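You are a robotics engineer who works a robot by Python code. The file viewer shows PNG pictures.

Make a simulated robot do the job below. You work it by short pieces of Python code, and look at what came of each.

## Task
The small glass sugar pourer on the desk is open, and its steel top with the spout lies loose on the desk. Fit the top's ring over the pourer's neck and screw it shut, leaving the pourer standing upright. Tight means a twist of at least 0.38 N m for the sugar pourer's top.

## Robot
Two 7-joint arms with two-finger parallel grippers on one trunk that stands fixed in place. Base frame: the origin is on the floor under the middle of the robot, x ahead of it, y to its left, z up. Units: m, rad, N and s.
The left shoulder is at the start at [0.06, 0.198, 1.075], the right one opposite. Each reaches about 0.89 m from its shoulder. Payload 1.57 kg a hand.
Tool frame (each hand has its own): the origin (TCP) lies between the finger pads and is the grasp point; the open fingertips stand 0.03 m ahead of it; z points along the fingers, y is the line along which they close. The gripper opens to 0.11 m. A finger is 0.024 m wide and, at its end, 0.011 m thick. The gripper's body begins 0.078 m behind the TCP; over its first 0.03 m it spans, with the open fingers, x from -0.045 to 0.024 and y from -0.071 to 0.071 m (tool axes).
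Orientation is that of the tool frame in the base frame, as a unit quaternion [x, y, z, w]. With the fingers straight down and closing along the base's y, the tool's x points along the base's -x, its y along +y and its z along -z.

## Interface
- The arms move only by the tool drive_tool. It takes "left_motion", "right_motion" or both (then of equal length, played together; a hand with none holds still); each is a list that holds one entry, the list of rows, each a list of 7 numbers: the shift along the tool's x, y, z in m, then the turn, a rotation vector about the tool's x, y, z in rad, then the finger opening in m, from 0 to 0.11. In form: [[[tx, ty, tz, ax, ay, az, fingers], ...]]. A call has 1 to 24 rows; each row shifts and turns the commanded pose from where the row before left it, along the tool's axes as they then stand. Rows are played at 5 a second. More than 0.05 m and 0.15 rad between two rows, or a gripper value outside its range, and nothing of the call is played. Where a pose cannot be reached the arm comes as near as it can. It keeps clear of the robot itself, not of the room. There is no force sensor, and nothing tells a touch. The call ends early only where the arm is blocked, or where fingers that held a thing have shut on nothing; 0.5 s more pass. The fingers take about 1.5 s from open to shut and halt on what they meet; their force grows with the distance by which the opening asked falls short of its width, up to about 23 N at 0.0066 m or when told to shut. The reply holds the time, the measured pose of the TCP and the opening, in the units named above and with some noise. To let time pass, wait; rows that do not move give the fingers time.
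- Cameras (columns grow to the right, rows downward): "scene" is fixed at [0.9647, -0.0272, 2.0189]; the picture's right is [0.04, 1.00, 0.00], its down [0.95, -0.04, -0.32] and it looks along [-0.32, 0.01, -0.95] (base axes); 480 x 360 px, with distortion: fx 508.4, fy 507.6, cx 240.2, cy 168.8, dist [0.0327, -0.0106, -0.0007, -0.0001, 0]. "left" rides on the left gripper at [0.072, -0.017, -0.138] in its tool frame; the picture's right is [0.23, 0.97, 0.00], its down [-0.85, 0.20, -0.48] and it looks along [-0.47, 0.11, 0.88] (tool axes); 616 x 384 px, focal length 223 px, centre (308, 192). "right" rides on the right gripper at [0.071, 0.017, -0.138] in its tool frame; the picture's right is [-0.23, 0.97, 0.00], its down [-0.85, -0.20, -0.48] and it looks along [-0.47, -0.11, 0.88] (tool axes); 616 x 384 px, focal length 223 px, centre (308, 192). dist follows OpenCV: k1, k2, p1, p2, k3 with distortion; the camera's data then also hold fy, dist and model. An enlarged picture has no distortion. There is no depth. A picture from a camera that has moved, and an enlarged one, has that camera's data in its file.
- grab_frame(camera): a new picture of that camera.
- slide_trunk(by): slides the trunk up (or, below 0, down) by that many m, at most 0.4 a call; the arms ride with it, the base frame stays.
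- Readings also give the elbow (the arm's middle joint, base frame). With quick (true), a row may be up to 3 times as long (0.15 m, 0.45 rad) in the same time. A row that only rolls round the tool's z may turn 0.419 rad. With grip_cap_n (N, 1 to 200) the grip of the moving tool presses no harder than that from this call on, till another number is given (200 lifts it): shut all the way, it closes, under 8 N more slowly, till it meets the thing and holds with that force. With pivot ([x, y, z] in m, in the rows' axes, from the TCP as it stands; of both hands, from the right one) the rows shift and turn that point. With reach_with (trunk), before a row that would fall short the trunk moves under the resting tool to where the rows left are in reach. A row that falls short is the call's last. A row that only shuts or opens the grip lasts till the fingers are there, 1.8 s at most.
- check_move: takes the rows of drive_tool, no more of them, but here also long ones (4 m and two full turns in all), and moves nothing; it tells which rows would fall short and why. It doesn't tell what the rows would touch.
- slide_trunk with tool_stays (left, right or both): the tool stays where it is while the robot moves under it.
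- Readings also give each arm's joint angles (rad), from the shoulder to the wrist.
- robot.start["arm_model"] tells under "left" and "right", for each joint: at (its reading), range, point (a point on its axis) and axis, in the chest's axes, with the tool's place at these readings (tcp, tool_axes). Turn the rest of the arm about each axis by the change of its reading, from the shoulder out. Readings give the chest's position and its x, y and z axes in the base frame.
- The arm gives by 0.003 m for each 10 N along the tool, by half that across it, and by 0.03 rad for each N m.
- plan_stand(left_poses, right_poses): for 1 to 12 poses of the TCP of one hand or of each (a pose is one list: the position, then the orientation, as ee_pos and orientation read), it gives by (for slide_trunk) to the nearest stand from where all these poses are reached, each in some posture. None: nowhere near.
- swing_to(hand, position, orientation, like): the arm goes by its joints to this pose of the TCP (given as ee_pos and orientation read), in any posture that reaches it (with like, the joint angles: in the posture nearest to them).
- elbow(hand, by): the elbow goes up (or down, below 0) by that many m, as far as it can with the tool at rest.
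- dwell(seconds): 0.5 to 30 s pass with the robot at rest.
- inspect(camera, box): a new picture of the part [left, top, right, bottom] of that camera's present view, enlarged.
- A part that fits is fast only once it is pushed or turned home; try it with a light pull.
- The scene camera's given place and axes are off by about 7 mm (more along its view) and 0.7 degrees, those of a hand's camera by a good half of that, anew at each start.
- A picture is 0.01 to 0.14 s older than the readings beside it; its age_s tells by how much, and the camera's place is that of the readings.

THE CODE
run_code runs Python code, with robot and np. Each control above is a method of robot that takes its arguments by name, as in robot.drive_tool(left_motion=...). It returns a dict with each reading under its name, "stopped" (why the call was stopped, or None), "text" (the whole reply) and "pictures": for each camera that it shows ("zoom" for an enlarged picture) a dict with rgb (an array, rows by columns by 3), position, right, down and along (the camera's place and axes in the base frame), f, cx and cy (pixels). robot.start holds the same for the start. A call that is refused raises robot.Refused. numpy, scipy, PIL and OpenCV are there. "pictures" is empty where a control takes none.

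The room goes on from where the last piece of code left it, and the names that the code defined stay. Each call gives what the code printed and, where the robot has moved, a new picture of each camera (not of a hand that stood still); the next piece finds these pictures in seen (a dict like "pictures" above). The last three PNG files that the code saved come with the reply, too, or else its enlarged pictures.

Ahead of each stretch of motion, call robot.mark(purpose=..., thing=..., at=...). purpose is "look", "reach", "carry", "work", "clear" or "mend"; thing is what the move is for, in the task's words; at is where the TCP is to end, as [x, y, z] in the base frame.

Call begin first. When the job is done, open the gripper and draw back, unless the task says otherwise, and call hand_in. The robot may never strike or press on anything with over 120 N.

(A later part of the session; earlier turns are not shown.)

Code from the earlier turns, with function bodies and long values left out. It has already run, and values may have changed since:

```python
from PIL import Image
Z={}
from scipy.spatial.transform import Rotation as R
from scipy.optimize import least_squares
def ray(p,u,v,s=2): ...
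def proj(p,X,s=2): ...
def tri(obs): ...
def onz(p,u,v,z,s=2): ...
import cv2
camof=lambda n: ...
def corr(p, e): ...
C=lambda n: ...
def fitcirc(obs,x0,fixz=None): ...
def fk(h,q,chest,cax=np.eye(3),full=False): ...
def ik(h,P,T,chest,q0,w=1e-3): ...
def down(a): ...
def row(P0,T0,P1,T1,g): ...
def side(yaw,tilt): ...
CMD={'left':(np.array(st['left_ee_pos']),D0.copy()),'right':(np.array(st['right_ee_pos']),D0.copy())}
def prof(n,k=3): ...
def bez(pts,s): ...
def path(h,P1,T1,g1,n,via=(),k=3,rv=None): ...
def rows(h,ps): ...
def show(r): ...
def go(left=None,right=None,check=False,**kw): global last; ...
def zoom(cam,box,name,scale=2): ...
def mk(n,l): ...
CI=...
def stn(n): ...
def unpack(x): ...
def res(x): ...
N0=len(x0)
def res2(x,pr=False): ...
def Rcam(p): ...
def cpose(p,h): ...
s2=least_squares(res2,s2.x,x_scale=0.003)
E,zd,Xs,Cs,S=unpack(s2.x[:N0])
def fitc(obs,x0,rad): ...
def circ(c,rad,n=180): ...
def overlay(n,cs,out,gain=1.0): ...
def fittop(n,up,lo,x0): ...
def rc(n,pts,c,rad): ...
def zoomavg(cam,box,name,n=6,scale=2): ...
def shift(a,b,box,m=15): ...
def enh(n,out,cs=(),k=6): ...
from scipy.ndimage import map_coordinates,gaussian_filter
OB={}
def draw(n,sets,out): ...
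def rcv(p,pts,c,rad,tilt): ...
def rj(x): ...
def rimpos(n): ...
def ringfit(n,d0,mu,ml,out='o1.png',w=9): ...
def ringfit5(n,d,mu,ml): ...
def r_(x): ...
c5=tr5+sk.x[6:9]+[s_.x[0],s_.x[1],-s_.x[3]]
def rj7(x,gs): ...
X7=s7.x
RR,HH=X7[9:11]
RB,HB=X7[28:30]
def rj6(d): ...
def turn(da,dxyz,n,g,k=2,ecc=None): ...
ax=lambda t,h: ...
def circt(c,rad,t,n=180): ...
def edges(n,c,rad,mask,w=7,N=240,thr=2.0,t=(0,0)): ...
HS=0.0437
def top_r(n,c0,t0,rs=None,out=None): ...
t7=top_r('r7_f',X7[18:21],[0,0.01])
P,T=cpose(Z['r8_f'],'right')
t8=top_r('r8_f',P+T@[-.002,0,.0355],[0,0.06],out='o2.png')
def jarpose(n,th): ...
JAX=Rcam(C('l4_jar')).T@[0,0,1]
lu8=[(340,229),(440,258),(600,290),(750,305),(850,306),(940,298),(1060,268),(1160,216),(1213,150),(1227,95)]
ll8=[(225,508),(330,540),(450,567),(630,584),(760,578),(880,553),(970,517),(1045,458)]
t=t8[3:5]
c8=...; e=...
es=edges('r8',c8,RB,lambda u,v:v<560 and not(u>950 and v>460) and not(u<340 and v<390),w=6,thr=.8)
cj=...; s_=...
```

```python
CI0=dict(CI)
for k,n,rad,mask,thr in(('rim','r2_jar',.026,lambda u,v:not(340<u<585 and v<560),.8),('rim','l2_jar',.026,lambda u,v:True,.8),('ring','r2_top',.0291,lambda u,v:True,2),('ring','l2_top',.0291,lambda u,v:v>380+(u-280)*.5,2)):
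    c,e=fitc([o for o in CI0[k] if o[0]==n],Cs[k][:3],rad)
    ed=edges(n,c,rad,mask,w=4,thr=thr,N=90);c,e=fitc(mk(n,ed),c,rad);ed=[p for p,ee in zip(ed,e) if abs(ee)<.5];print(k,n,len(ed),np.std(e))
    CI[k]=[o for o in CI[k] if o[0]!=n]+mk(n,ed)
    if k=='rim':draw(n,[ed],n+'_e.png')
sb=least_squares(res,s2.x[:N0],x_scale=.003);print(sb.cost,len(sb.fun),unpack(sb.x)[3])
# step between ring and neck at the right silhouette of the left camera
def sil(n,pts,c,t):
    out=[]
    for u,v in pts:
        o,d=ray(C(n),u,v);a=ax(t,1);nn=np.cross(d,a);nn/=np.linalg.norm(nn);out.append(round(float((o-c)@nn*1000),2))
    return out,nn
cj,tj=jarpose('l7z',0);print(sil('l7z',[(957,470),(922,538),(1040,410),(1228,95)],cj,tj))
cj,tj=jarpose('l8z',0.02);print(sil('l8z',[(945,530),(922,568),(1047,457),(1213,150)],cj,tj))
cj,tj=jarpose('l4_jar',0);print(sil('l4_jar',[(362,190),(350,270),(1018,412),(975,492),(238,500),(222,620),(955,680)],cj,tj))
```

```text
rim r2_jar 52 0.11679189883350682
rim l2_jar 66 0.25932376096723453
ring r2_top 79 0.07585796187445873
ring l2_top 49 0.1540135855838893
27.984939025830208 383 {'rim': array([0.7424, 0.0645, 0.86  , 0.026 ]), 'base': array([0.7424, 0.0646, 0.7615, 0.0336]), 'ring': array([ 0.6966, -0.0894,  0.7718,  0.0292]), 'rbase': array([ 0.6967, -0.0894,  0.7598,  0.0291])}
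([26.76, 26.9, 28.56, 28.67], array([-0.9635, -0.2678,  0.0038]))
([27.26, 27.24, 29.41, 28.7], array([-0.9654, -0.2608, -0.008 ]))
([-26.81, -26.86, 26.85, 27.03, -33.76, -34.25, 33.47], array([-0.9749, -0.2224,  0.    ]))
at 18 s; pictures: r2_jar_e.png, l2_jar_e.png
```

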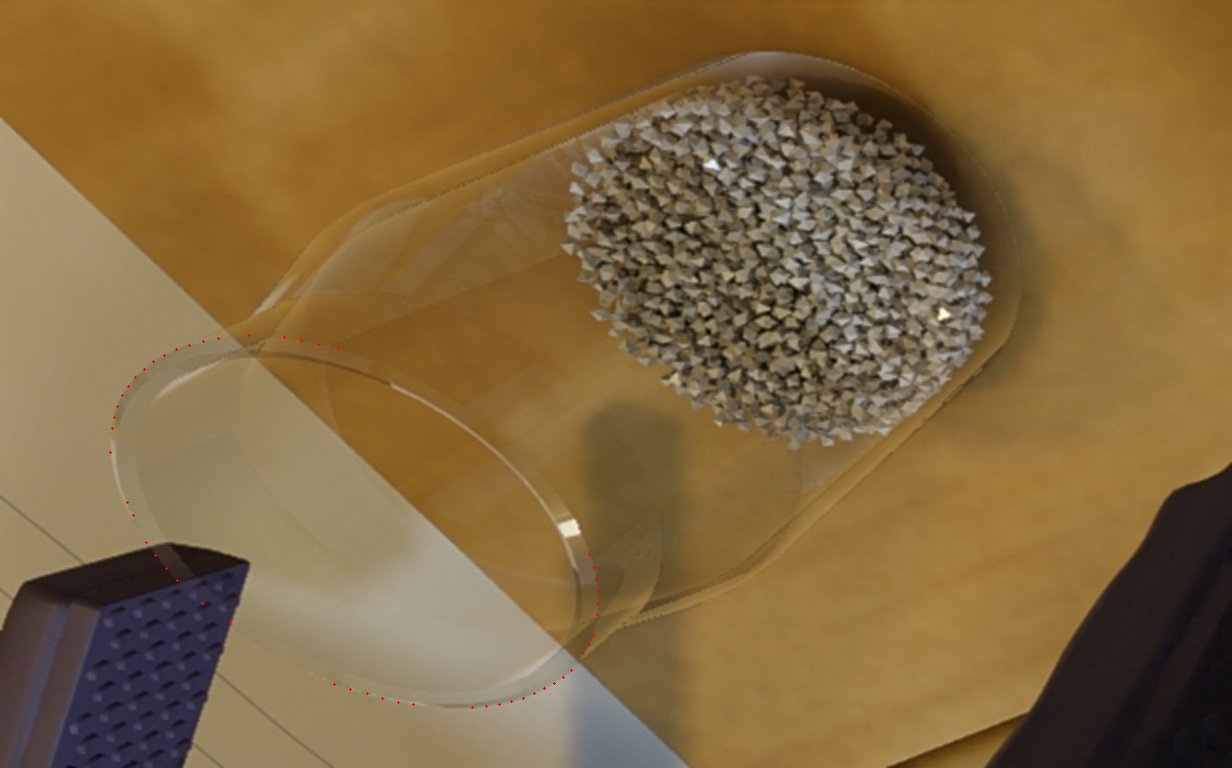

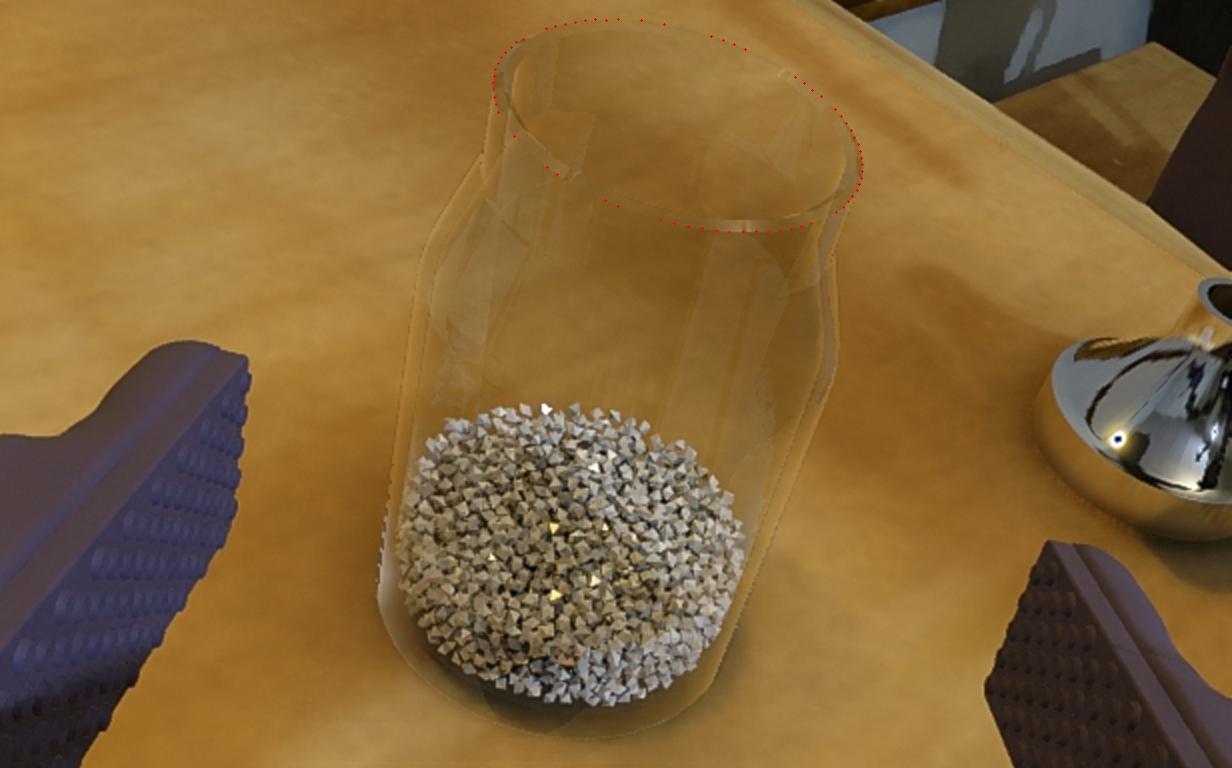

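```python
P0,T0=CMD['right']
ps=[(P0+np.array(d)/1000,T0,0.0) for d in([-0.5,-0.2,0.9],[-1.2,-0.4,0.9],[-1.2,-0.4,-0.8],[-1.1,-0.4,-2.5])]
robot.mark(purpose='work',thing="top's ring over the pourer's neck",at=[float(v) for v in ps[-1][0]])
r=go(right=ps)
zoom('left',[205,45,455,201],'l9');zoom('left',[225,90,405,202],'l9_b');zoom('right',[230,115,390,215],'r9_f');zoom('left',[290,115,394,180],'l9z')
print('jar in hand',shift('l5_b','l9_b',(330,650,660,750)),'bg',shift('l6','l9',(1020,220,1130,290)),shift('l6','l9',(825,670,900,745)))
P,T=cpose(Z['r9_f'],'right');t9=top_r('r9_f',P+T@[-.0014,0,.0345],[0,0.05])
```

```text
t 18.8 stopped None chest [0.0027, -0.0006, 1.0758]
left [ 0.6551 -0.0553  0.8124] err mm [-1.3581 -1.2869 -2.3961] rot err(base) [-0.0013  0.0029  0.0012] grip 0.0667 [0.099, 1.119, 0.154, 1.663, 2.14, 0.628, 0.007]
right [ 0.6548 -0.0545  0.8983] err mm [-1.5424 -0.0784  3.8   ] rot err(base) [0.0079 0.0024 0.0017] grip 0.0564 [-0.131, 1.11, 0.295, 0.871, -0.613, 1.333, -2.779]
l9 [0.6003 0.0362 0.9269] [ 0.3427 -0.58   -0.739 ] 548.3
l9_b [0.6003 0.0362 0.9269] [ 0.3427 -0.58   -0.739 ] 762.4
r9_f [ 0.7297 -0.0641  1.0357] [-0.4767  0.0613 -0.877 ] 855.4
l9z [0.6003 0.0362 0.9269] [ 0.3427 -0.58   -0.739 ] 1316.0
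jar in hand (1, -6, 0.77) bg (1, -2, 0.99) (3, -4, 0.94)
r9_f top [ 0.6554 -0.0545  0.8634 -0.0072  0.0551  0.0103] in tool [-1.4129  0.133  34.4077] axis in tool [ 0.0553 -0.0074 -0.9984]
at 19 s; pictures: scene, l9_b.png, r9_f.png, l9z.png
```

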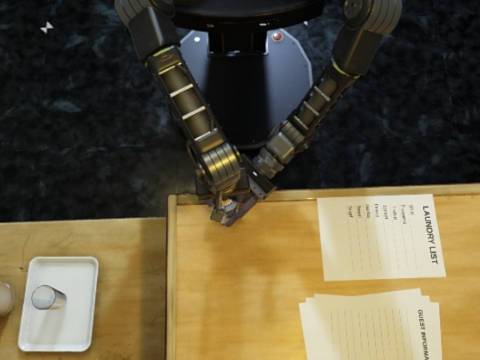

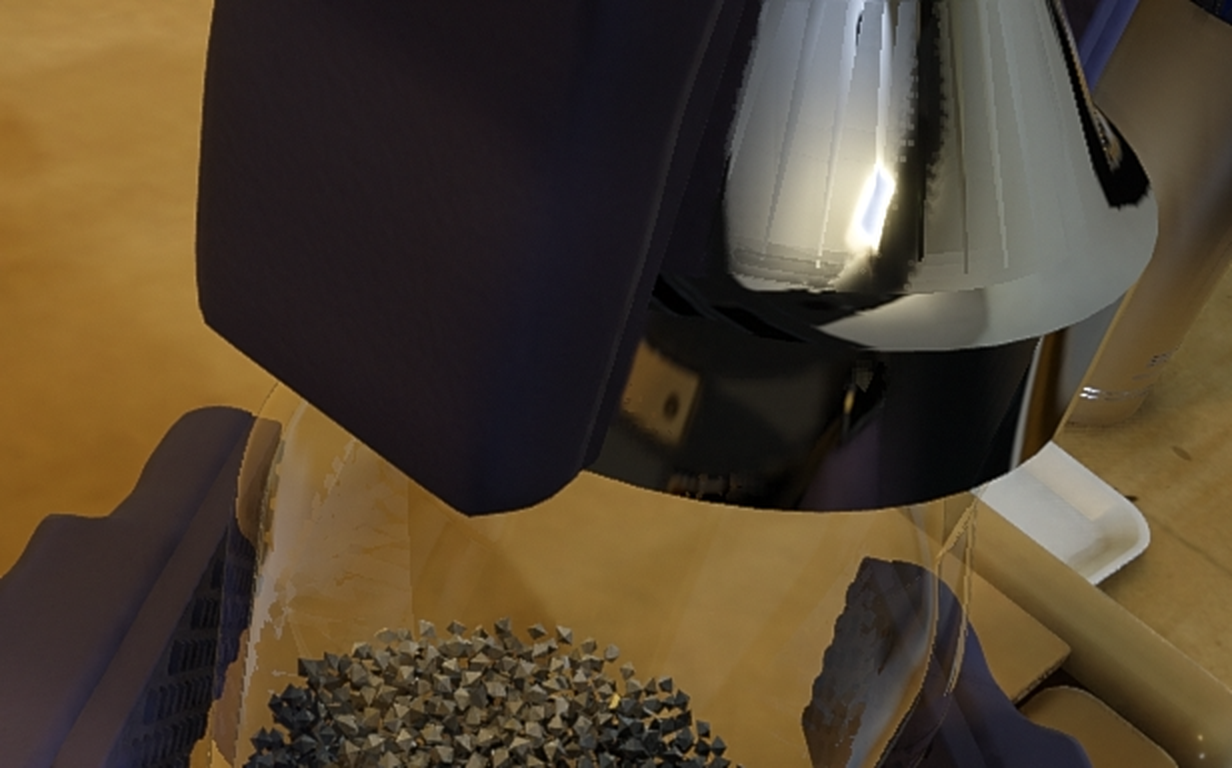

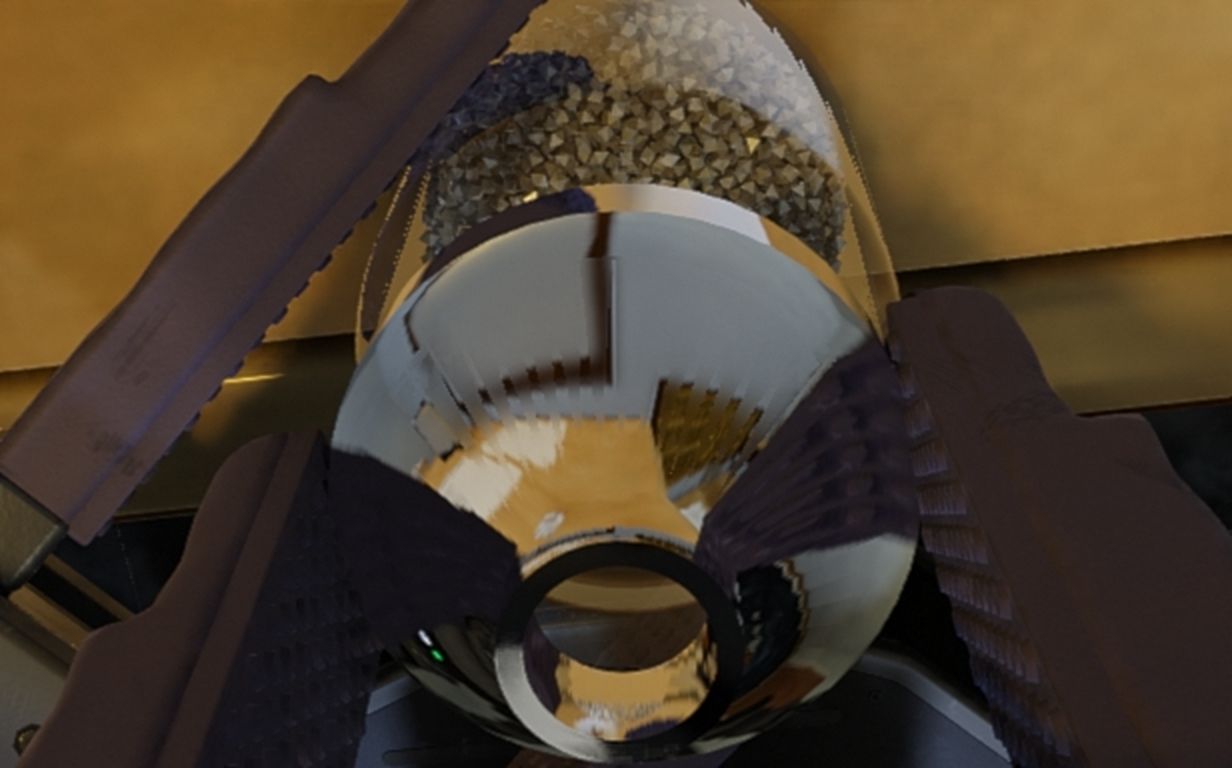

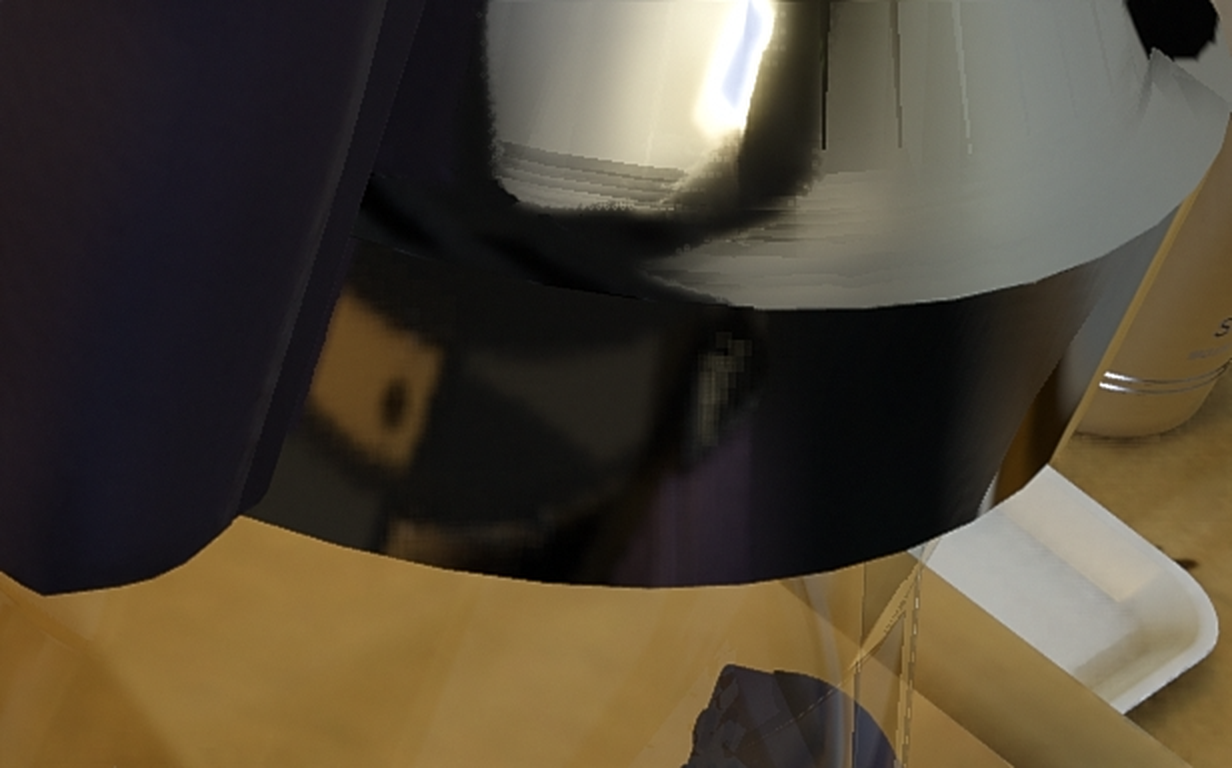

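```python
P0,T0=CMD['right']
ps=[(P0+np.array(d)/1000,T0,0.0) for d in([0,0,1.7],[0,0,3.6],[0,0,5.0])]
robot.mark(purpose='mend',thing="top's ring cocked on the pourer's neck",at=[float(v) for v in ps[-1][0]])
r=go(right=ps)
def look(i,t0=(0,0.05)):
    zoom('left',[205,45,455,201],f'l{i}');zoom('right',[258,115,362,180],f'r{i}');zoom('left',[225,90,405,202],f'l{i}_b');zoom('right',[230,115,390,215],f'r{i}_f');zoom('left',[290,115,394,180],f'l{i}z')
    print('jar in hand',shift('l5_b',f'l{i}_b',(330,650,660,750)),'bg',shift('l6',f'l{i}',(1020,220,1130,290)),shift('l6',f'l{i}',(825,670,900,745)))
    P,T=cpose(Z[f'r{i}_f'],'right');return top_r(f'r{i}_f',P+T@[-.0014,0,.0345],list(t0))
t10=look(10)
```

```text
t 19.6 stopped None chest [0.0027, -0.0006, 1.0758]
left [ 0.6552 -0.0551  0.8129] err mm [-1.2581 -1.0869 -1.8961] rot err(base) [0.0007 0.0032 0.0029] grip 0.0667 [0.098, 1.114, 0.154, 1.663, 2.142, 0.627, 0.007]
right [ 0.6566 -0.0544  0.9005] err mm [0.2576 0.0216 1.    ] rot err(base) [0.004  0.0002 0.0017] grip 0.0564 [-0.134, 1.11, 0.293, 0.866, -0.614, 1.339, -2.779]
l10 [0.6012 0.0361 0.9283] [ 0.3417 -0.5816 -0.7382] 548.3
r10 [ 0.7283 -0.0637  1.0393] [-0.476   0.0604 -0.8773] 1316.0
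l10_b [0.6012 0.0361 0.9283] [ 0.3417 -0.5816 -0.7382] 762.4
r10_f [ 0.7283 -0.0637  1.0393] [-0.476   0.0604 -0.8773] 855.4
l10z [0.6012 0.0361 0.9283] [ 0.3417 -0.5816 -0.7382] 1316.0
jar in hand (1, -5, 0.77) bg (1, 2, 0.99) (1, 3, 0.94)
r10_f top [ 0.6541 -0.0543  0.8669 -0.0107  0.0558  0.0103] in tool [-1.4415  0.1325 34.4662] axis in tool [ 0.0567 -0.0088 -0.9984]
at 20 s; pictures: scene, l10_b.png, r10_f.png, l10z.png
```

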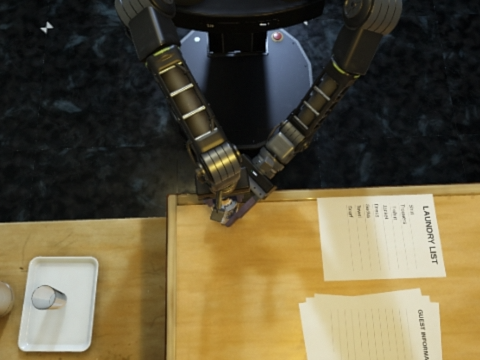

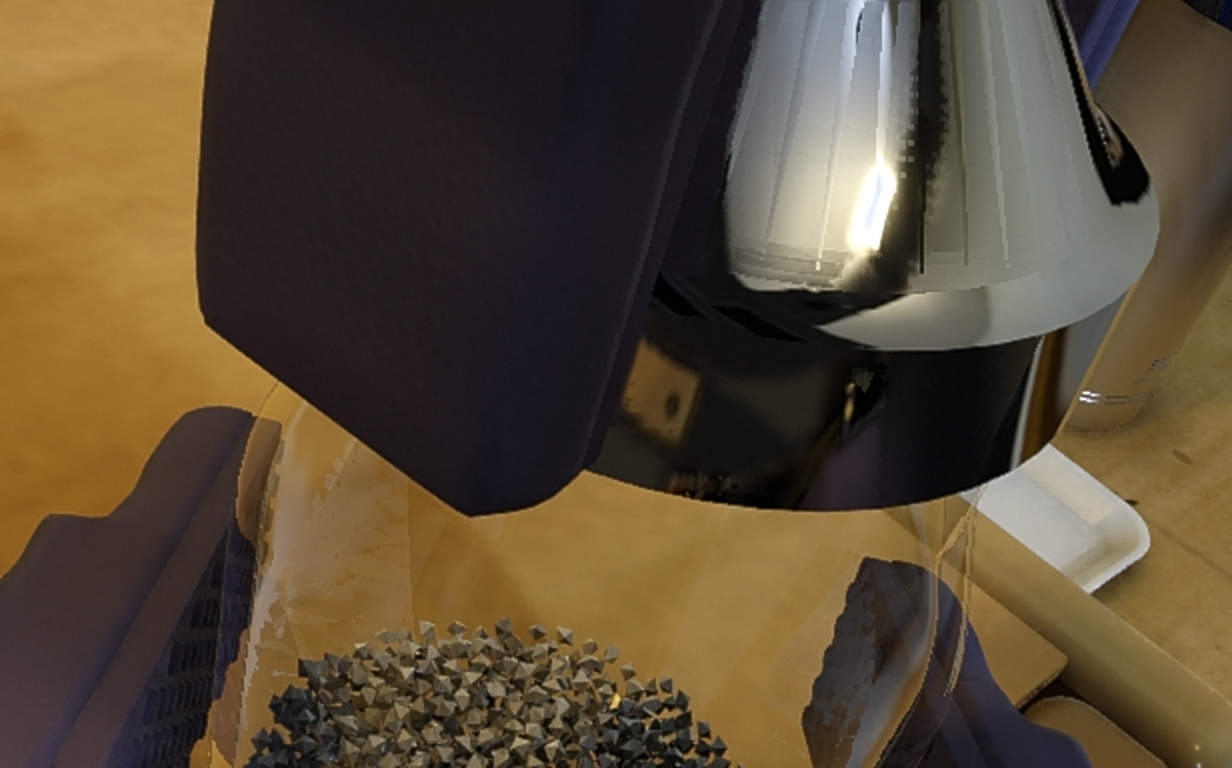

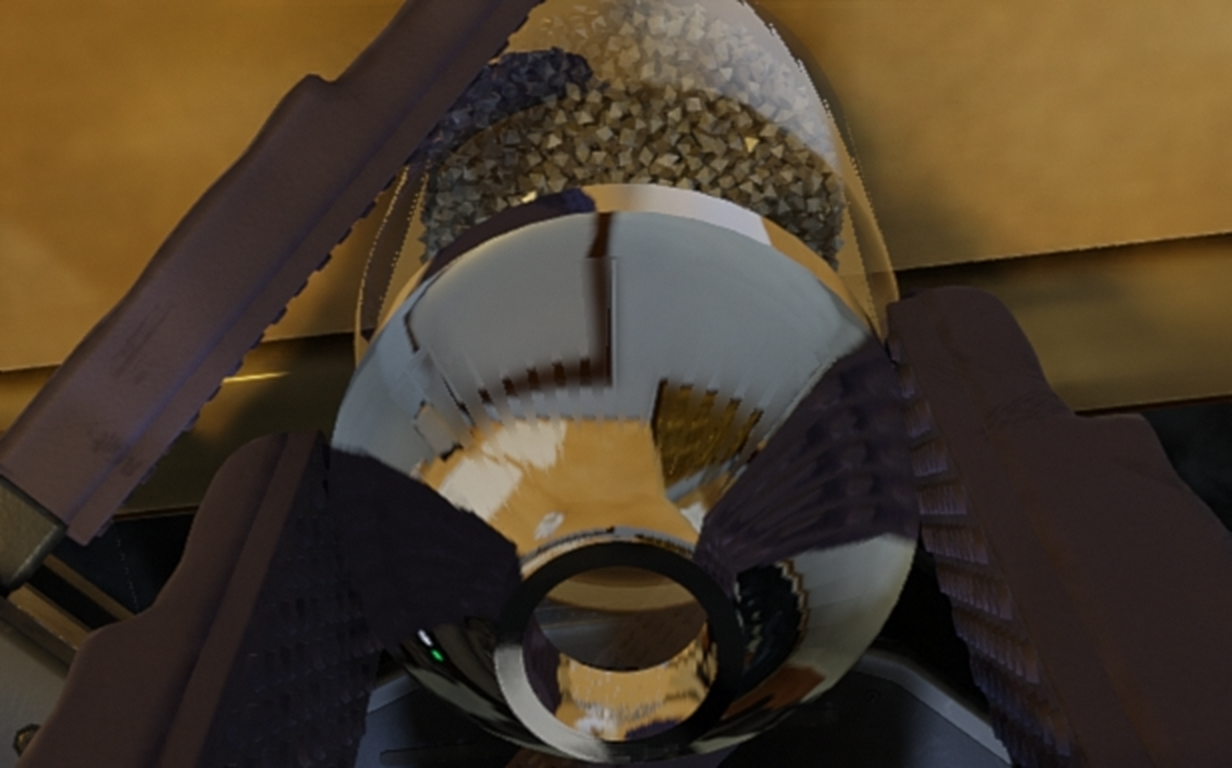

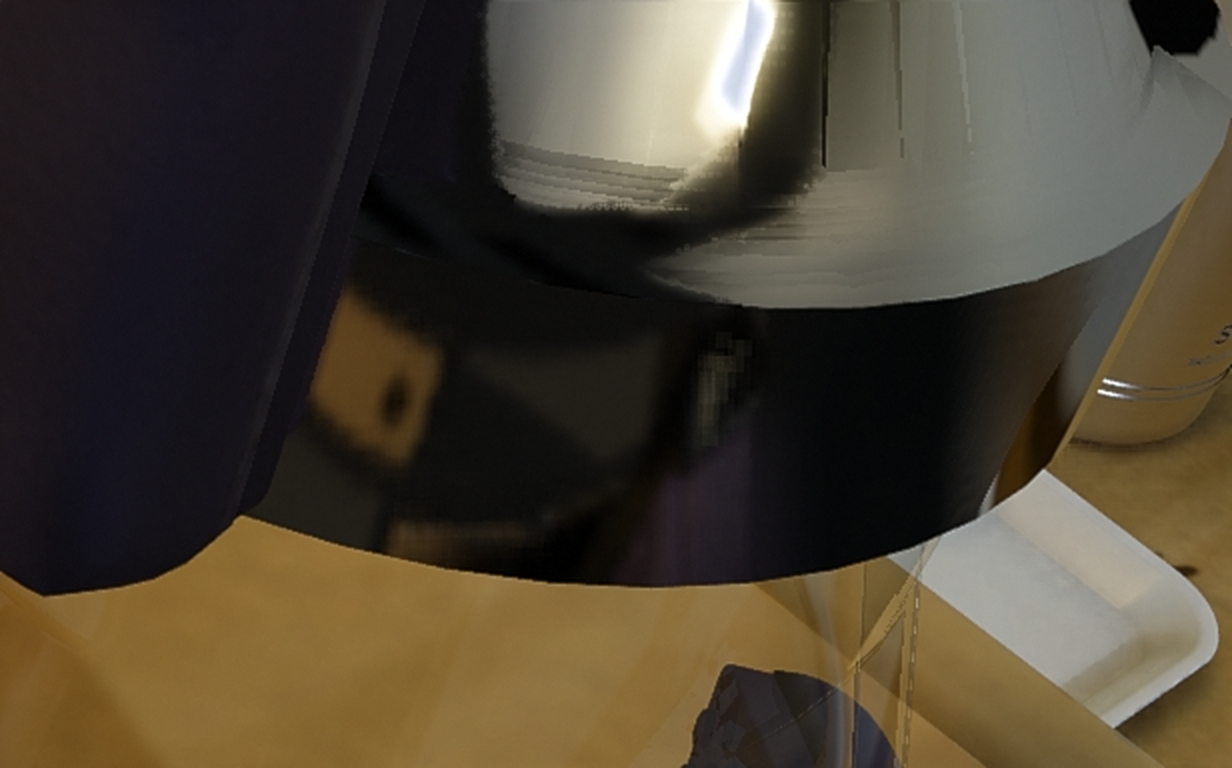

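```python
P0,T0=CMD['right']
ps=[(P0+np.array(d)/1000,T0,0.0) for d in([-0.2,0,1.1],[-0.5,0,2.2])]
robot.mark(purpose='mend',thing="top's ring cocked on the pourer's neck",at=[float(v) for v in ps[-1][0]])
r=go(right=ps)
t11=look(11)
```

```text
t 20.5 stopped None chest [0.0027, -0.0006, 1.0758]
left [ 0.6551 -0.0529  0.814 ] err mm [-1.3581  1.1131 -0.7961] rot err(base) [0.0014 0.0047 0.0024] grip 0.0667 [0.099, 1.114, 0.154, 1.665, 2.14, 0.627, 0.007]
right [ 0.6549 -0.0545  0.9025] err mm [-0.9424 -0.0784  0.8   ] rot err(base) [ 0.0001 -0.002   0.0016] grip 0.0564 [-0.134, 1.103, 0.293, 0.873, -0.614, 1.339, -2.777]
l11 [0.6011 0.0385 0.9264] [ 0.343  -0.5795 -0.7393] 548.3
r11 [ 0.7297 -0.0638  1.0406] [-0.4745  0.0596 -0.8782] 1316.0
l11_b [0.6011 0.0385 0.9264] [ 0.343  -0.5795 -0.7393] 762.4
r11_f [ 0.7297 -0.0638  1.0406] [-0.4745  0.0596 -0.8782] 855.4
l11z [0.6011 0.0385 0.9264] [ 0.343  -0.5795 -0.7393] 1316.0
jar in hand (2, -5, 0.78) bg (1, 0, 0.99) (2, -2, 0.95)
r11_f top [ 0.6558 -0.0546  0.8681 -0.0083  0.0528  0.0104] in tool [-1.3869  0.1099 34.389 ] axis in tool [ 0.055  -0.0051 -0.9985]
at 20 s; pictures: scene, l11_b.png, r11_f.png, l11z.png
```

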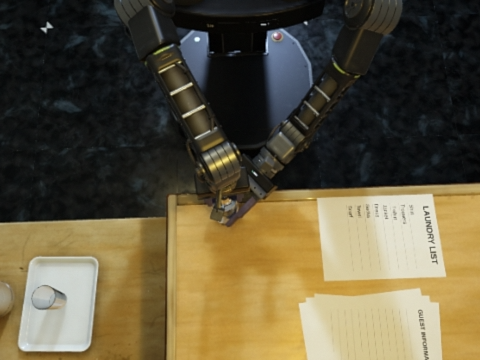

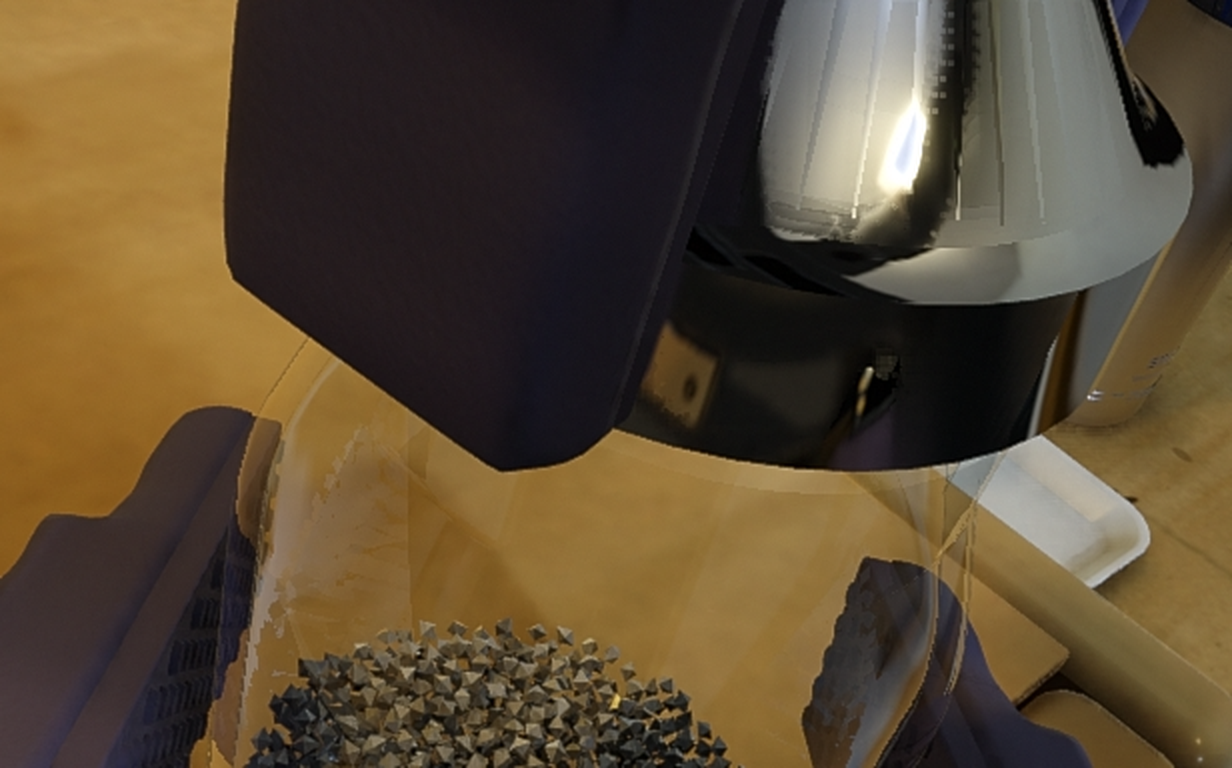

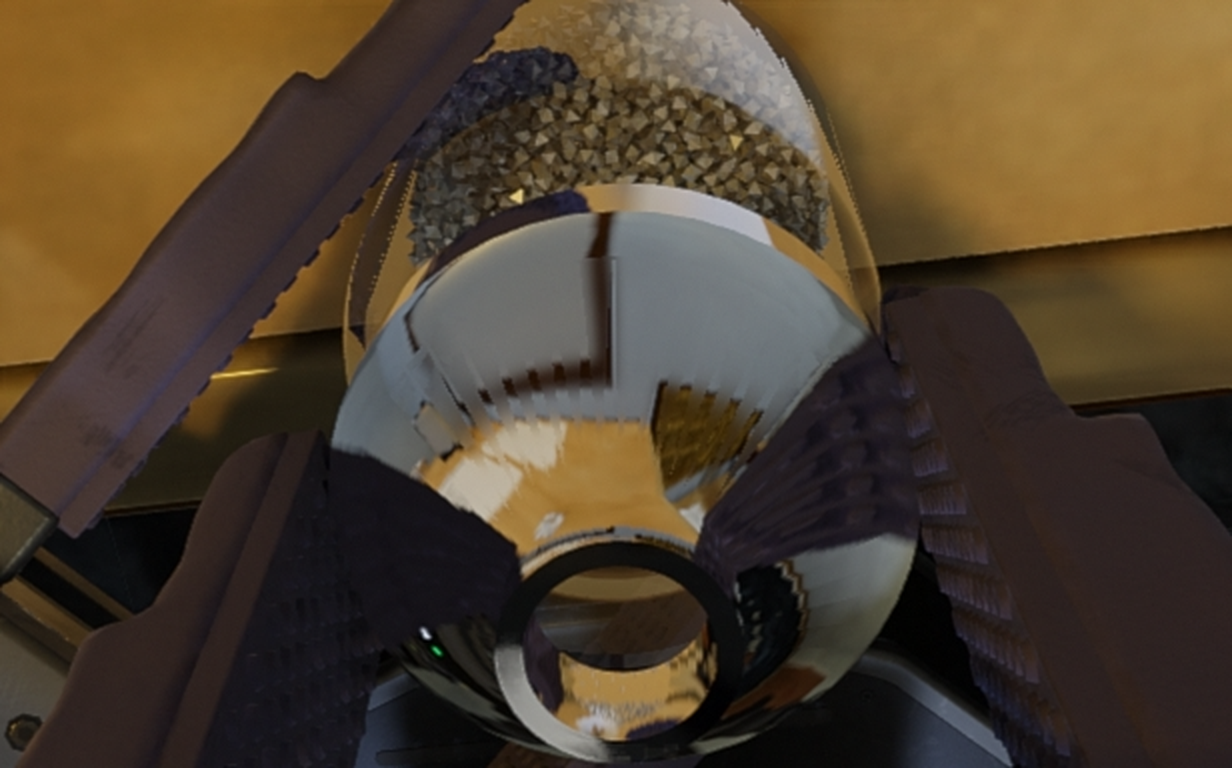

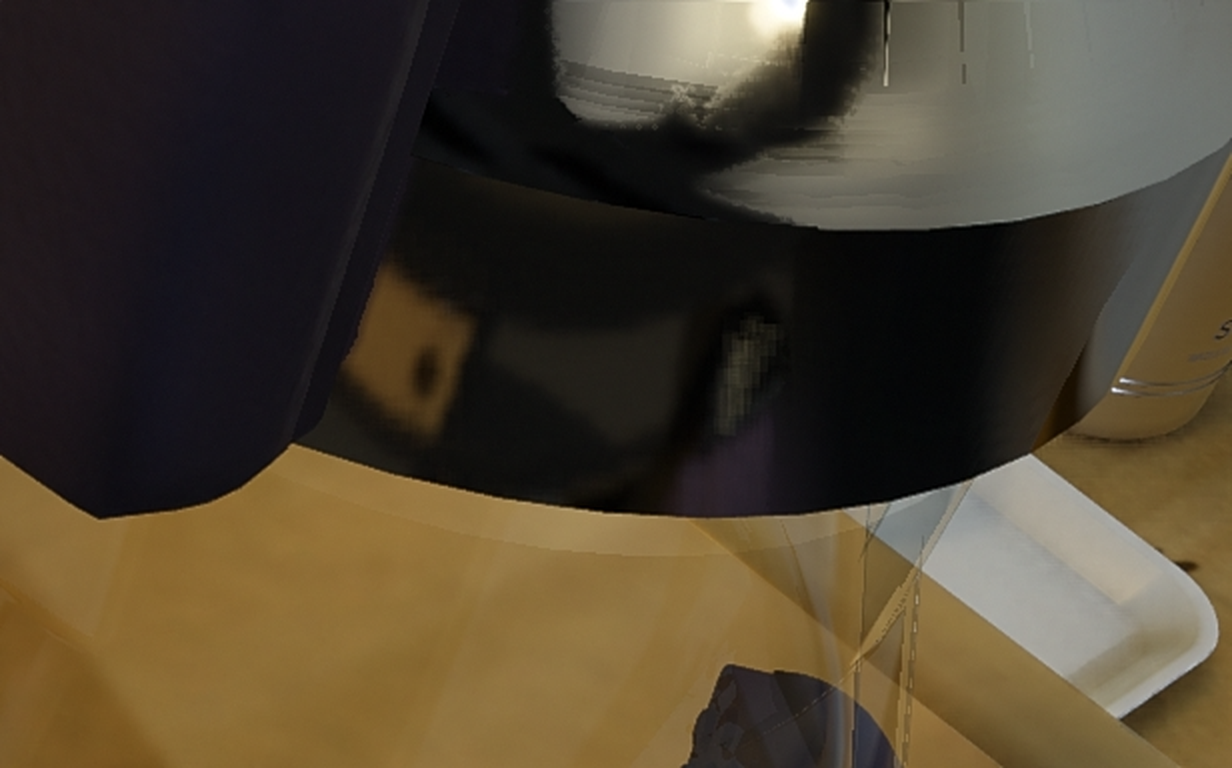

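```python
cR,e=fitc(mk('r5_n',[(490,236),(550,224),(620,220),(690,229),(750,252),(810,288),(860,330),(400,285),(350,330)]),X7[3:6]+[.003,.001,-.016],.026);print(cR-X7[3:6],e)
OB['rrim']=('r5_n',edges('r5_n',cR,.026,lambda u,v:v<330,w=6,thr=.8))
cS,e=fitc(mk('r5_n',[(207,400),(215,480),(560,31),(640,29),(720,45),(800,82),(870,138),(966,270),(992,400),(470,55)]),c5,.0335);print(cS-X7[3:6],e)
OB['rs']=('r5_n',edges('r5_n',cS,.0335,lambda u,v:v<480 and not(u>950 and v>400) and not(u<470 and v<330),w=6,thr=.8))
def rj(x):
    tl,tr,d=x[:3],x[3:6],x[6:9];rr_,hh=x[9],x[10];tt,tj=x[11:13],x[13:15];hn,rb,hb=x[15:18]
    f=lambda k,c,rad,t:rcv(C(OB[k][0]),OB[k][1],c,rad,t)/0.0003
    return np.concatenate([f('lu',tl+ax(tt,hh),.0291,tt),f('ll',tl,.0291,tt),f('lr',tl+d,rr_,tj),f('ru',tr+ax(tt,hh),.0291,tt),f('rl',tr,.0291,tt),f('rrim',tr+d,rr_,tj),f('rr',tr+d-ax(tj,hn),rr_,tj),f('rs',tr+d-ax(tj,hb),rb,tj),[(rr_-.026)/.0005,(hh-.012)/.0003,(d[2]+.0162)/.001],tt/.006,tj/.006])
sk=least_squares(rj,np.r_[X7[:6],.003,.001,-.016,.026,.012,0,0,0,0,.012,.0335,.027],x_scale=.001,loss='soft_l1');print(sk.x*1000,np.std(sk.fun))
draw('r5_n',[OB[k][1] for k in('rrim','rr','rs')],'o2.png')
enh('l11_b','e1.png',k=5)
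Image.fromarray(cv2.resize(Z['r11']['rgb'],None,fx=2,fy=2,interpolation=cv2.INTER_CUBIC)).save('o3.png')
```

```text
[ 0.0005  0.0016 -0.0286] [ 0.14 -0.05 -0.03  0.06 -0.07 -0.1   0.1  -0.02 -0.04]
[ 0.0021  0.0012 -0.0528] [ 0.07 -0.03  0.04  0.19  0.19  0.03 -0.26  0.06 -0.01 -0.29]
[654.5581 -58.0587 882.6935 652.8749 -56.3393 882.8928   3.4494   0.576  -16.4635  25.8604  11.9908   1.1167  -1.2666  -6.8237  -2.8901  11.6867  32.7086
  31.2611] 0.579714747588887
at 20 s; pictures: o2.png, e1.png, o3.png
```

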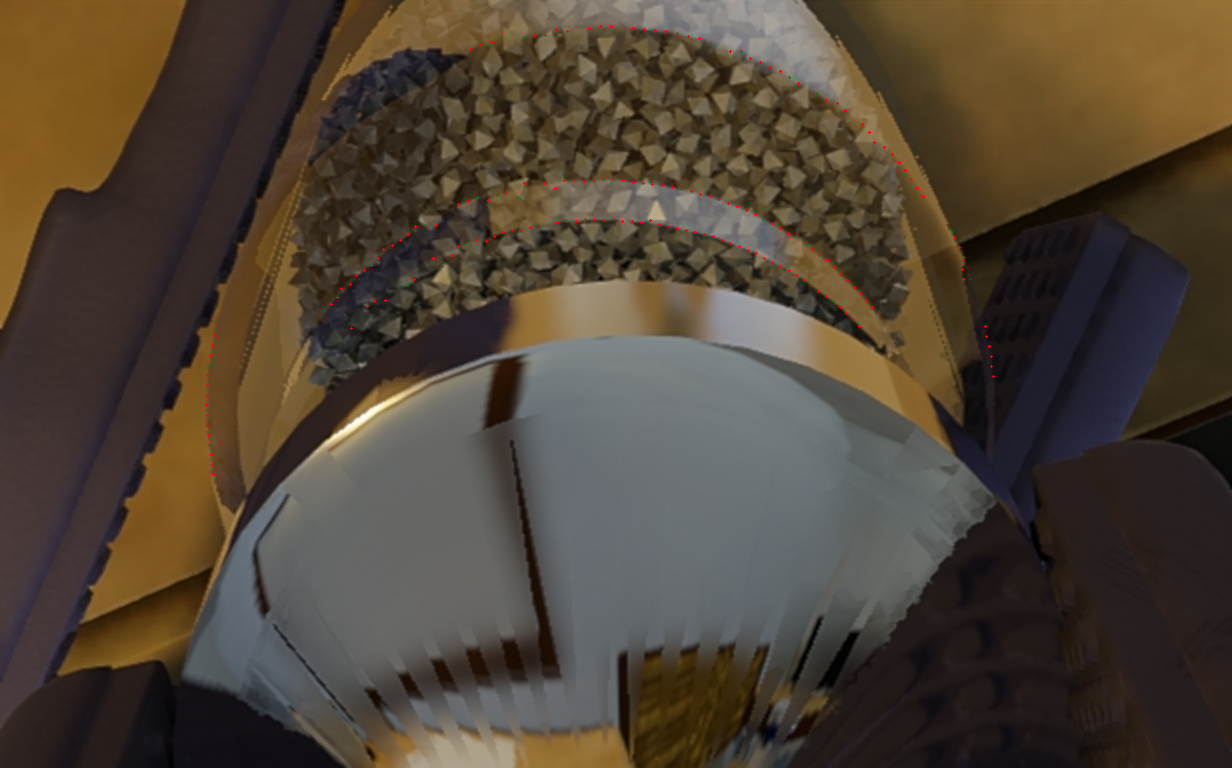

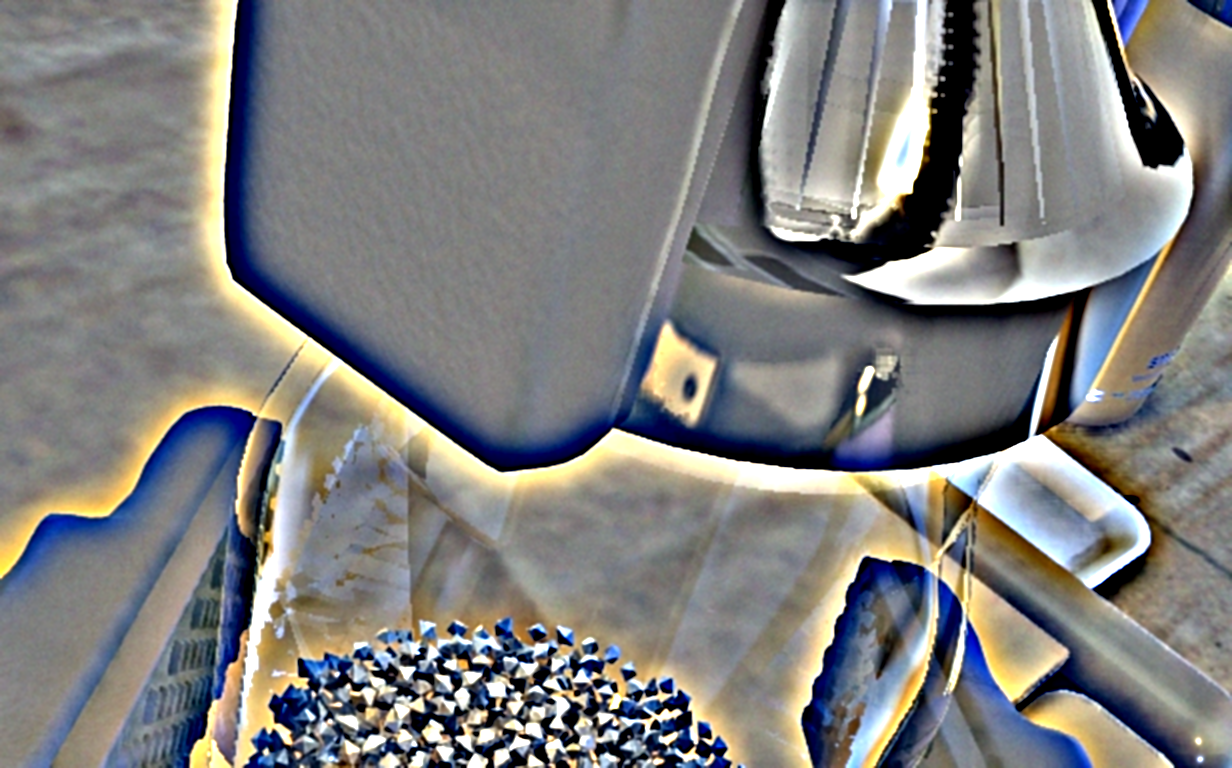

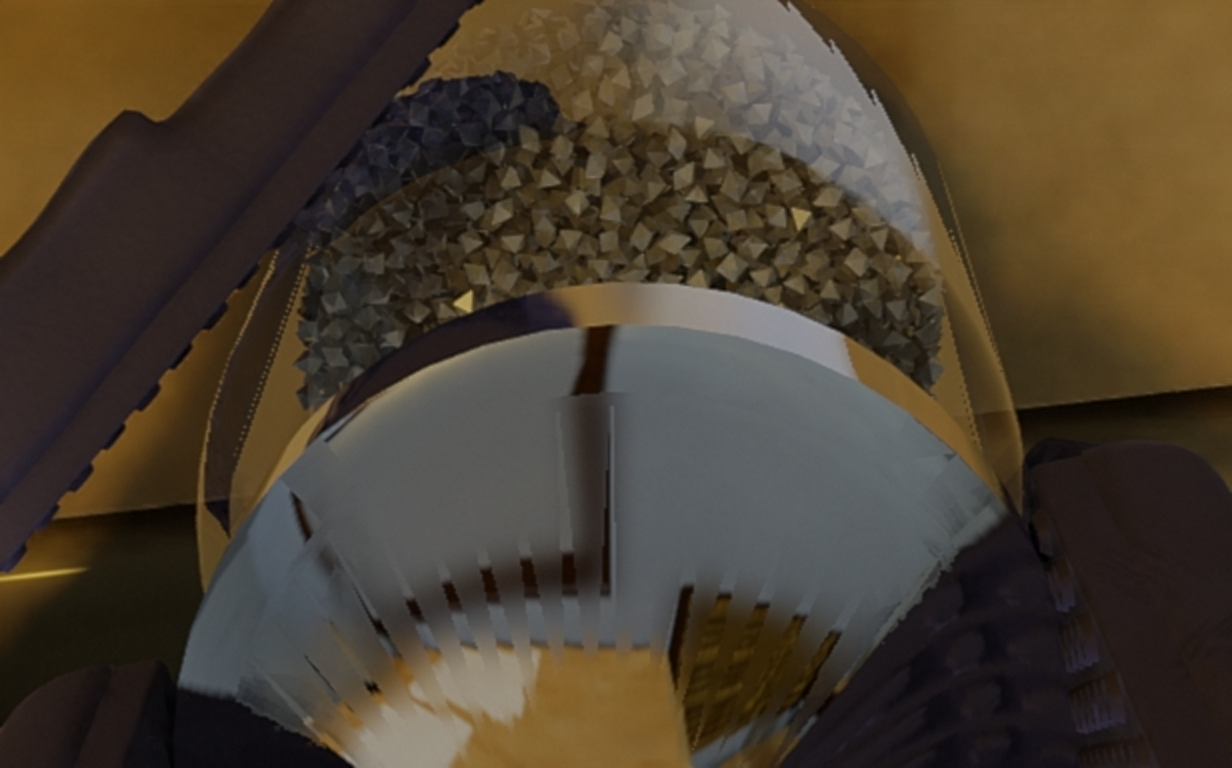

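```python
RR,HH=sk.x[9:11];HN,RB,HB=sk.x[15:18]
RIMloc=Rcam(C('l5_jar')).T@(sk.x[:3]+sk.x[6:9]-C('l5_jar')['position'])
JAX=Rcam(C('l5_jar')).T@ax(sk.x[13:15]*0.6,1)
def jarpose(n,j):
    P,T=cpose(Z[n],'left');Rj=R.from_rotvec(T[:,1]*j[0]);hz=np.array([T[0,2],T[1,2],0]);hz/=np.linalg.norm(hz)
    a=Rj.apply(Rcam(C(n))@JAX);return P+Rj.apply(rimpos(n)-P)+hz*j[1]+[0,0,j[2]],np.array([-a[1],a[0]])
def gp(j):
    c,t=jarpose('l11_b',j);return proj(C('l11_b'),c-ax(t,.076)+.02*R.from_rotvec([*t,0]).apply([.6,-.8,0]))
rim11=[(270,471),(340,495),(420,522),(520,544),(600,553),(680,557),(760,552),(860,537),(915,518)]
f=lambda j:np.r_[rcv(C('l11z'),rim11,*(lambda c,t:(c,RR,t))(*jarpose('l11z',j)))/.0002,(gp(j)-gp([0,0,0])-[1.5,-5.5])/1.0,j[1]/.0005,j[2]/.001]
sj_=least_squares(f,[.02,0,0],x_scale=[.01,.001,.001])
cj,tj=jarpose('l11z',sj_.x);rim11=edges('l11z',cj,RR,lambda u,v:270<u<900 and v>460,w=6,thr=.4,t=tj)
sj_=least_squares(f,sj_.x,x_scale=[.01,.001,.001],loss='soft_l1');JP=sj_.x;print('jar',JP,np.round(sj_.fun,1),jarpose('l11z',JP))
def state(i,j,tr,d0,ul,out=None):
    nl,nb,nr=f'l{i}z',f'l{i}',f'r{i}';cj,tj=jarpose(nl,j);x=np.r_[d0,tr[3:5]]
    for w in(16,8,5):
        c,t=cj+x[:3],x[3:]
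        ring=lambda n,c_:proj(C(n),circt(c_,.0291,t))
        def near(n,c_,umin):
            q=ring(n,c_);a,b=q[q[:,0].argmin()],q[q[:,0].argmax()];return lambda u,v:u>umin and v>a[1]+(b[1]-a[1])*(u-a[0])/(b[0]-a[0])
        el=edges(nl,c,.0291,lambda u,v:near(nl,c,ul)(u,v) and u<1030,w=2*w,t=t);eu=edges(nb,c+ax(t,HH),.0291,near(nb,c+ax(t,HH),760),w=w,t=t)
        es=edges(nr,tr[:3]-x[:3]-ax(tj,HB),RB,lambda u,v:v<540 and not(u>950 and v>450) and not(u<560 and v<420),w=min(w,8),thr=.8,t=tj)
        f=lambda x:np.r_[rcv(C(nb),eu,cj+x[:3]+ax(x[3:],HH),.0291,x[3:]),rcv(C(nl),el,cj+x[:3],.0291,x[3:]),rcv(C(nr),es,tr[:3]-x[:3]-ax(tj,HB),RB,tj),(x[3:]-tr[3:5])*.1]/.0003
        s_=least_squares(f,x,x_scale=.001,loss='soft_l1');x=s_.x
    print(i,'ring-rim',x[:3]*1000,'tilt top',x[3:],'jar',tj,'rms',np.std(s_.fun)*.3,len(eu),len(el),len(es))
    if out:draw(nl,[el],'o1.png');draw(nr,[es],'o2.png')
    return x
x7=state(7,[0,0,0],t7,[.0014,-.0012,0],70)
x10=state(10,JP,t10,[.0008,0,-.0015],260)
x11=state(11,JP,t11,[.0002,-.0018,.0008],320,out=True)
```

```text
jar [ 0.0329 -0.0004 -0.0001] [ 0.1  0.3  0.  -0.1 -0.1  0.   0.1 -0.2 -0.  -0.2 -0.   0.  -0.1 -0.2  0.1 -0.  -0.2 -0.1  0.  -0.2  0.1 -0.  -0.   0.   0.2 -0.1  0.8 -0.1 -0.1 -0.1  0.2
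  0.1 -0.1 -0.1 -0.   0.1  0.2  0.5  0.  -0.1 -0.1 -0.8 -0.1] (array([ 0.6554, -0.053 ,  0.8651]), array([-0.0279, -0.0241]))
7 ring-rim [ 1.8419 -1.3689 -0.2104] tilt top [0.0044 0.0065] jar [-0.0041  0.0008] rms 0.08864378409441206 40 57 56
10 ring-rim [ 0.9128 -0.1692 -1.4125] tilt top [-0.012   0.0565] jar [-0.0302 -0.0233] rms 0.09178405278978437 38 44 45
11 ring-rim [ 0.771  -1.7829  1.357 ] tilt top [-0.0119  0.0539] jar [-0.0279 -0.0241] rms 0.1281973127570368 41 39 57
at 20 s; pictures: o1.png, o2.png
```

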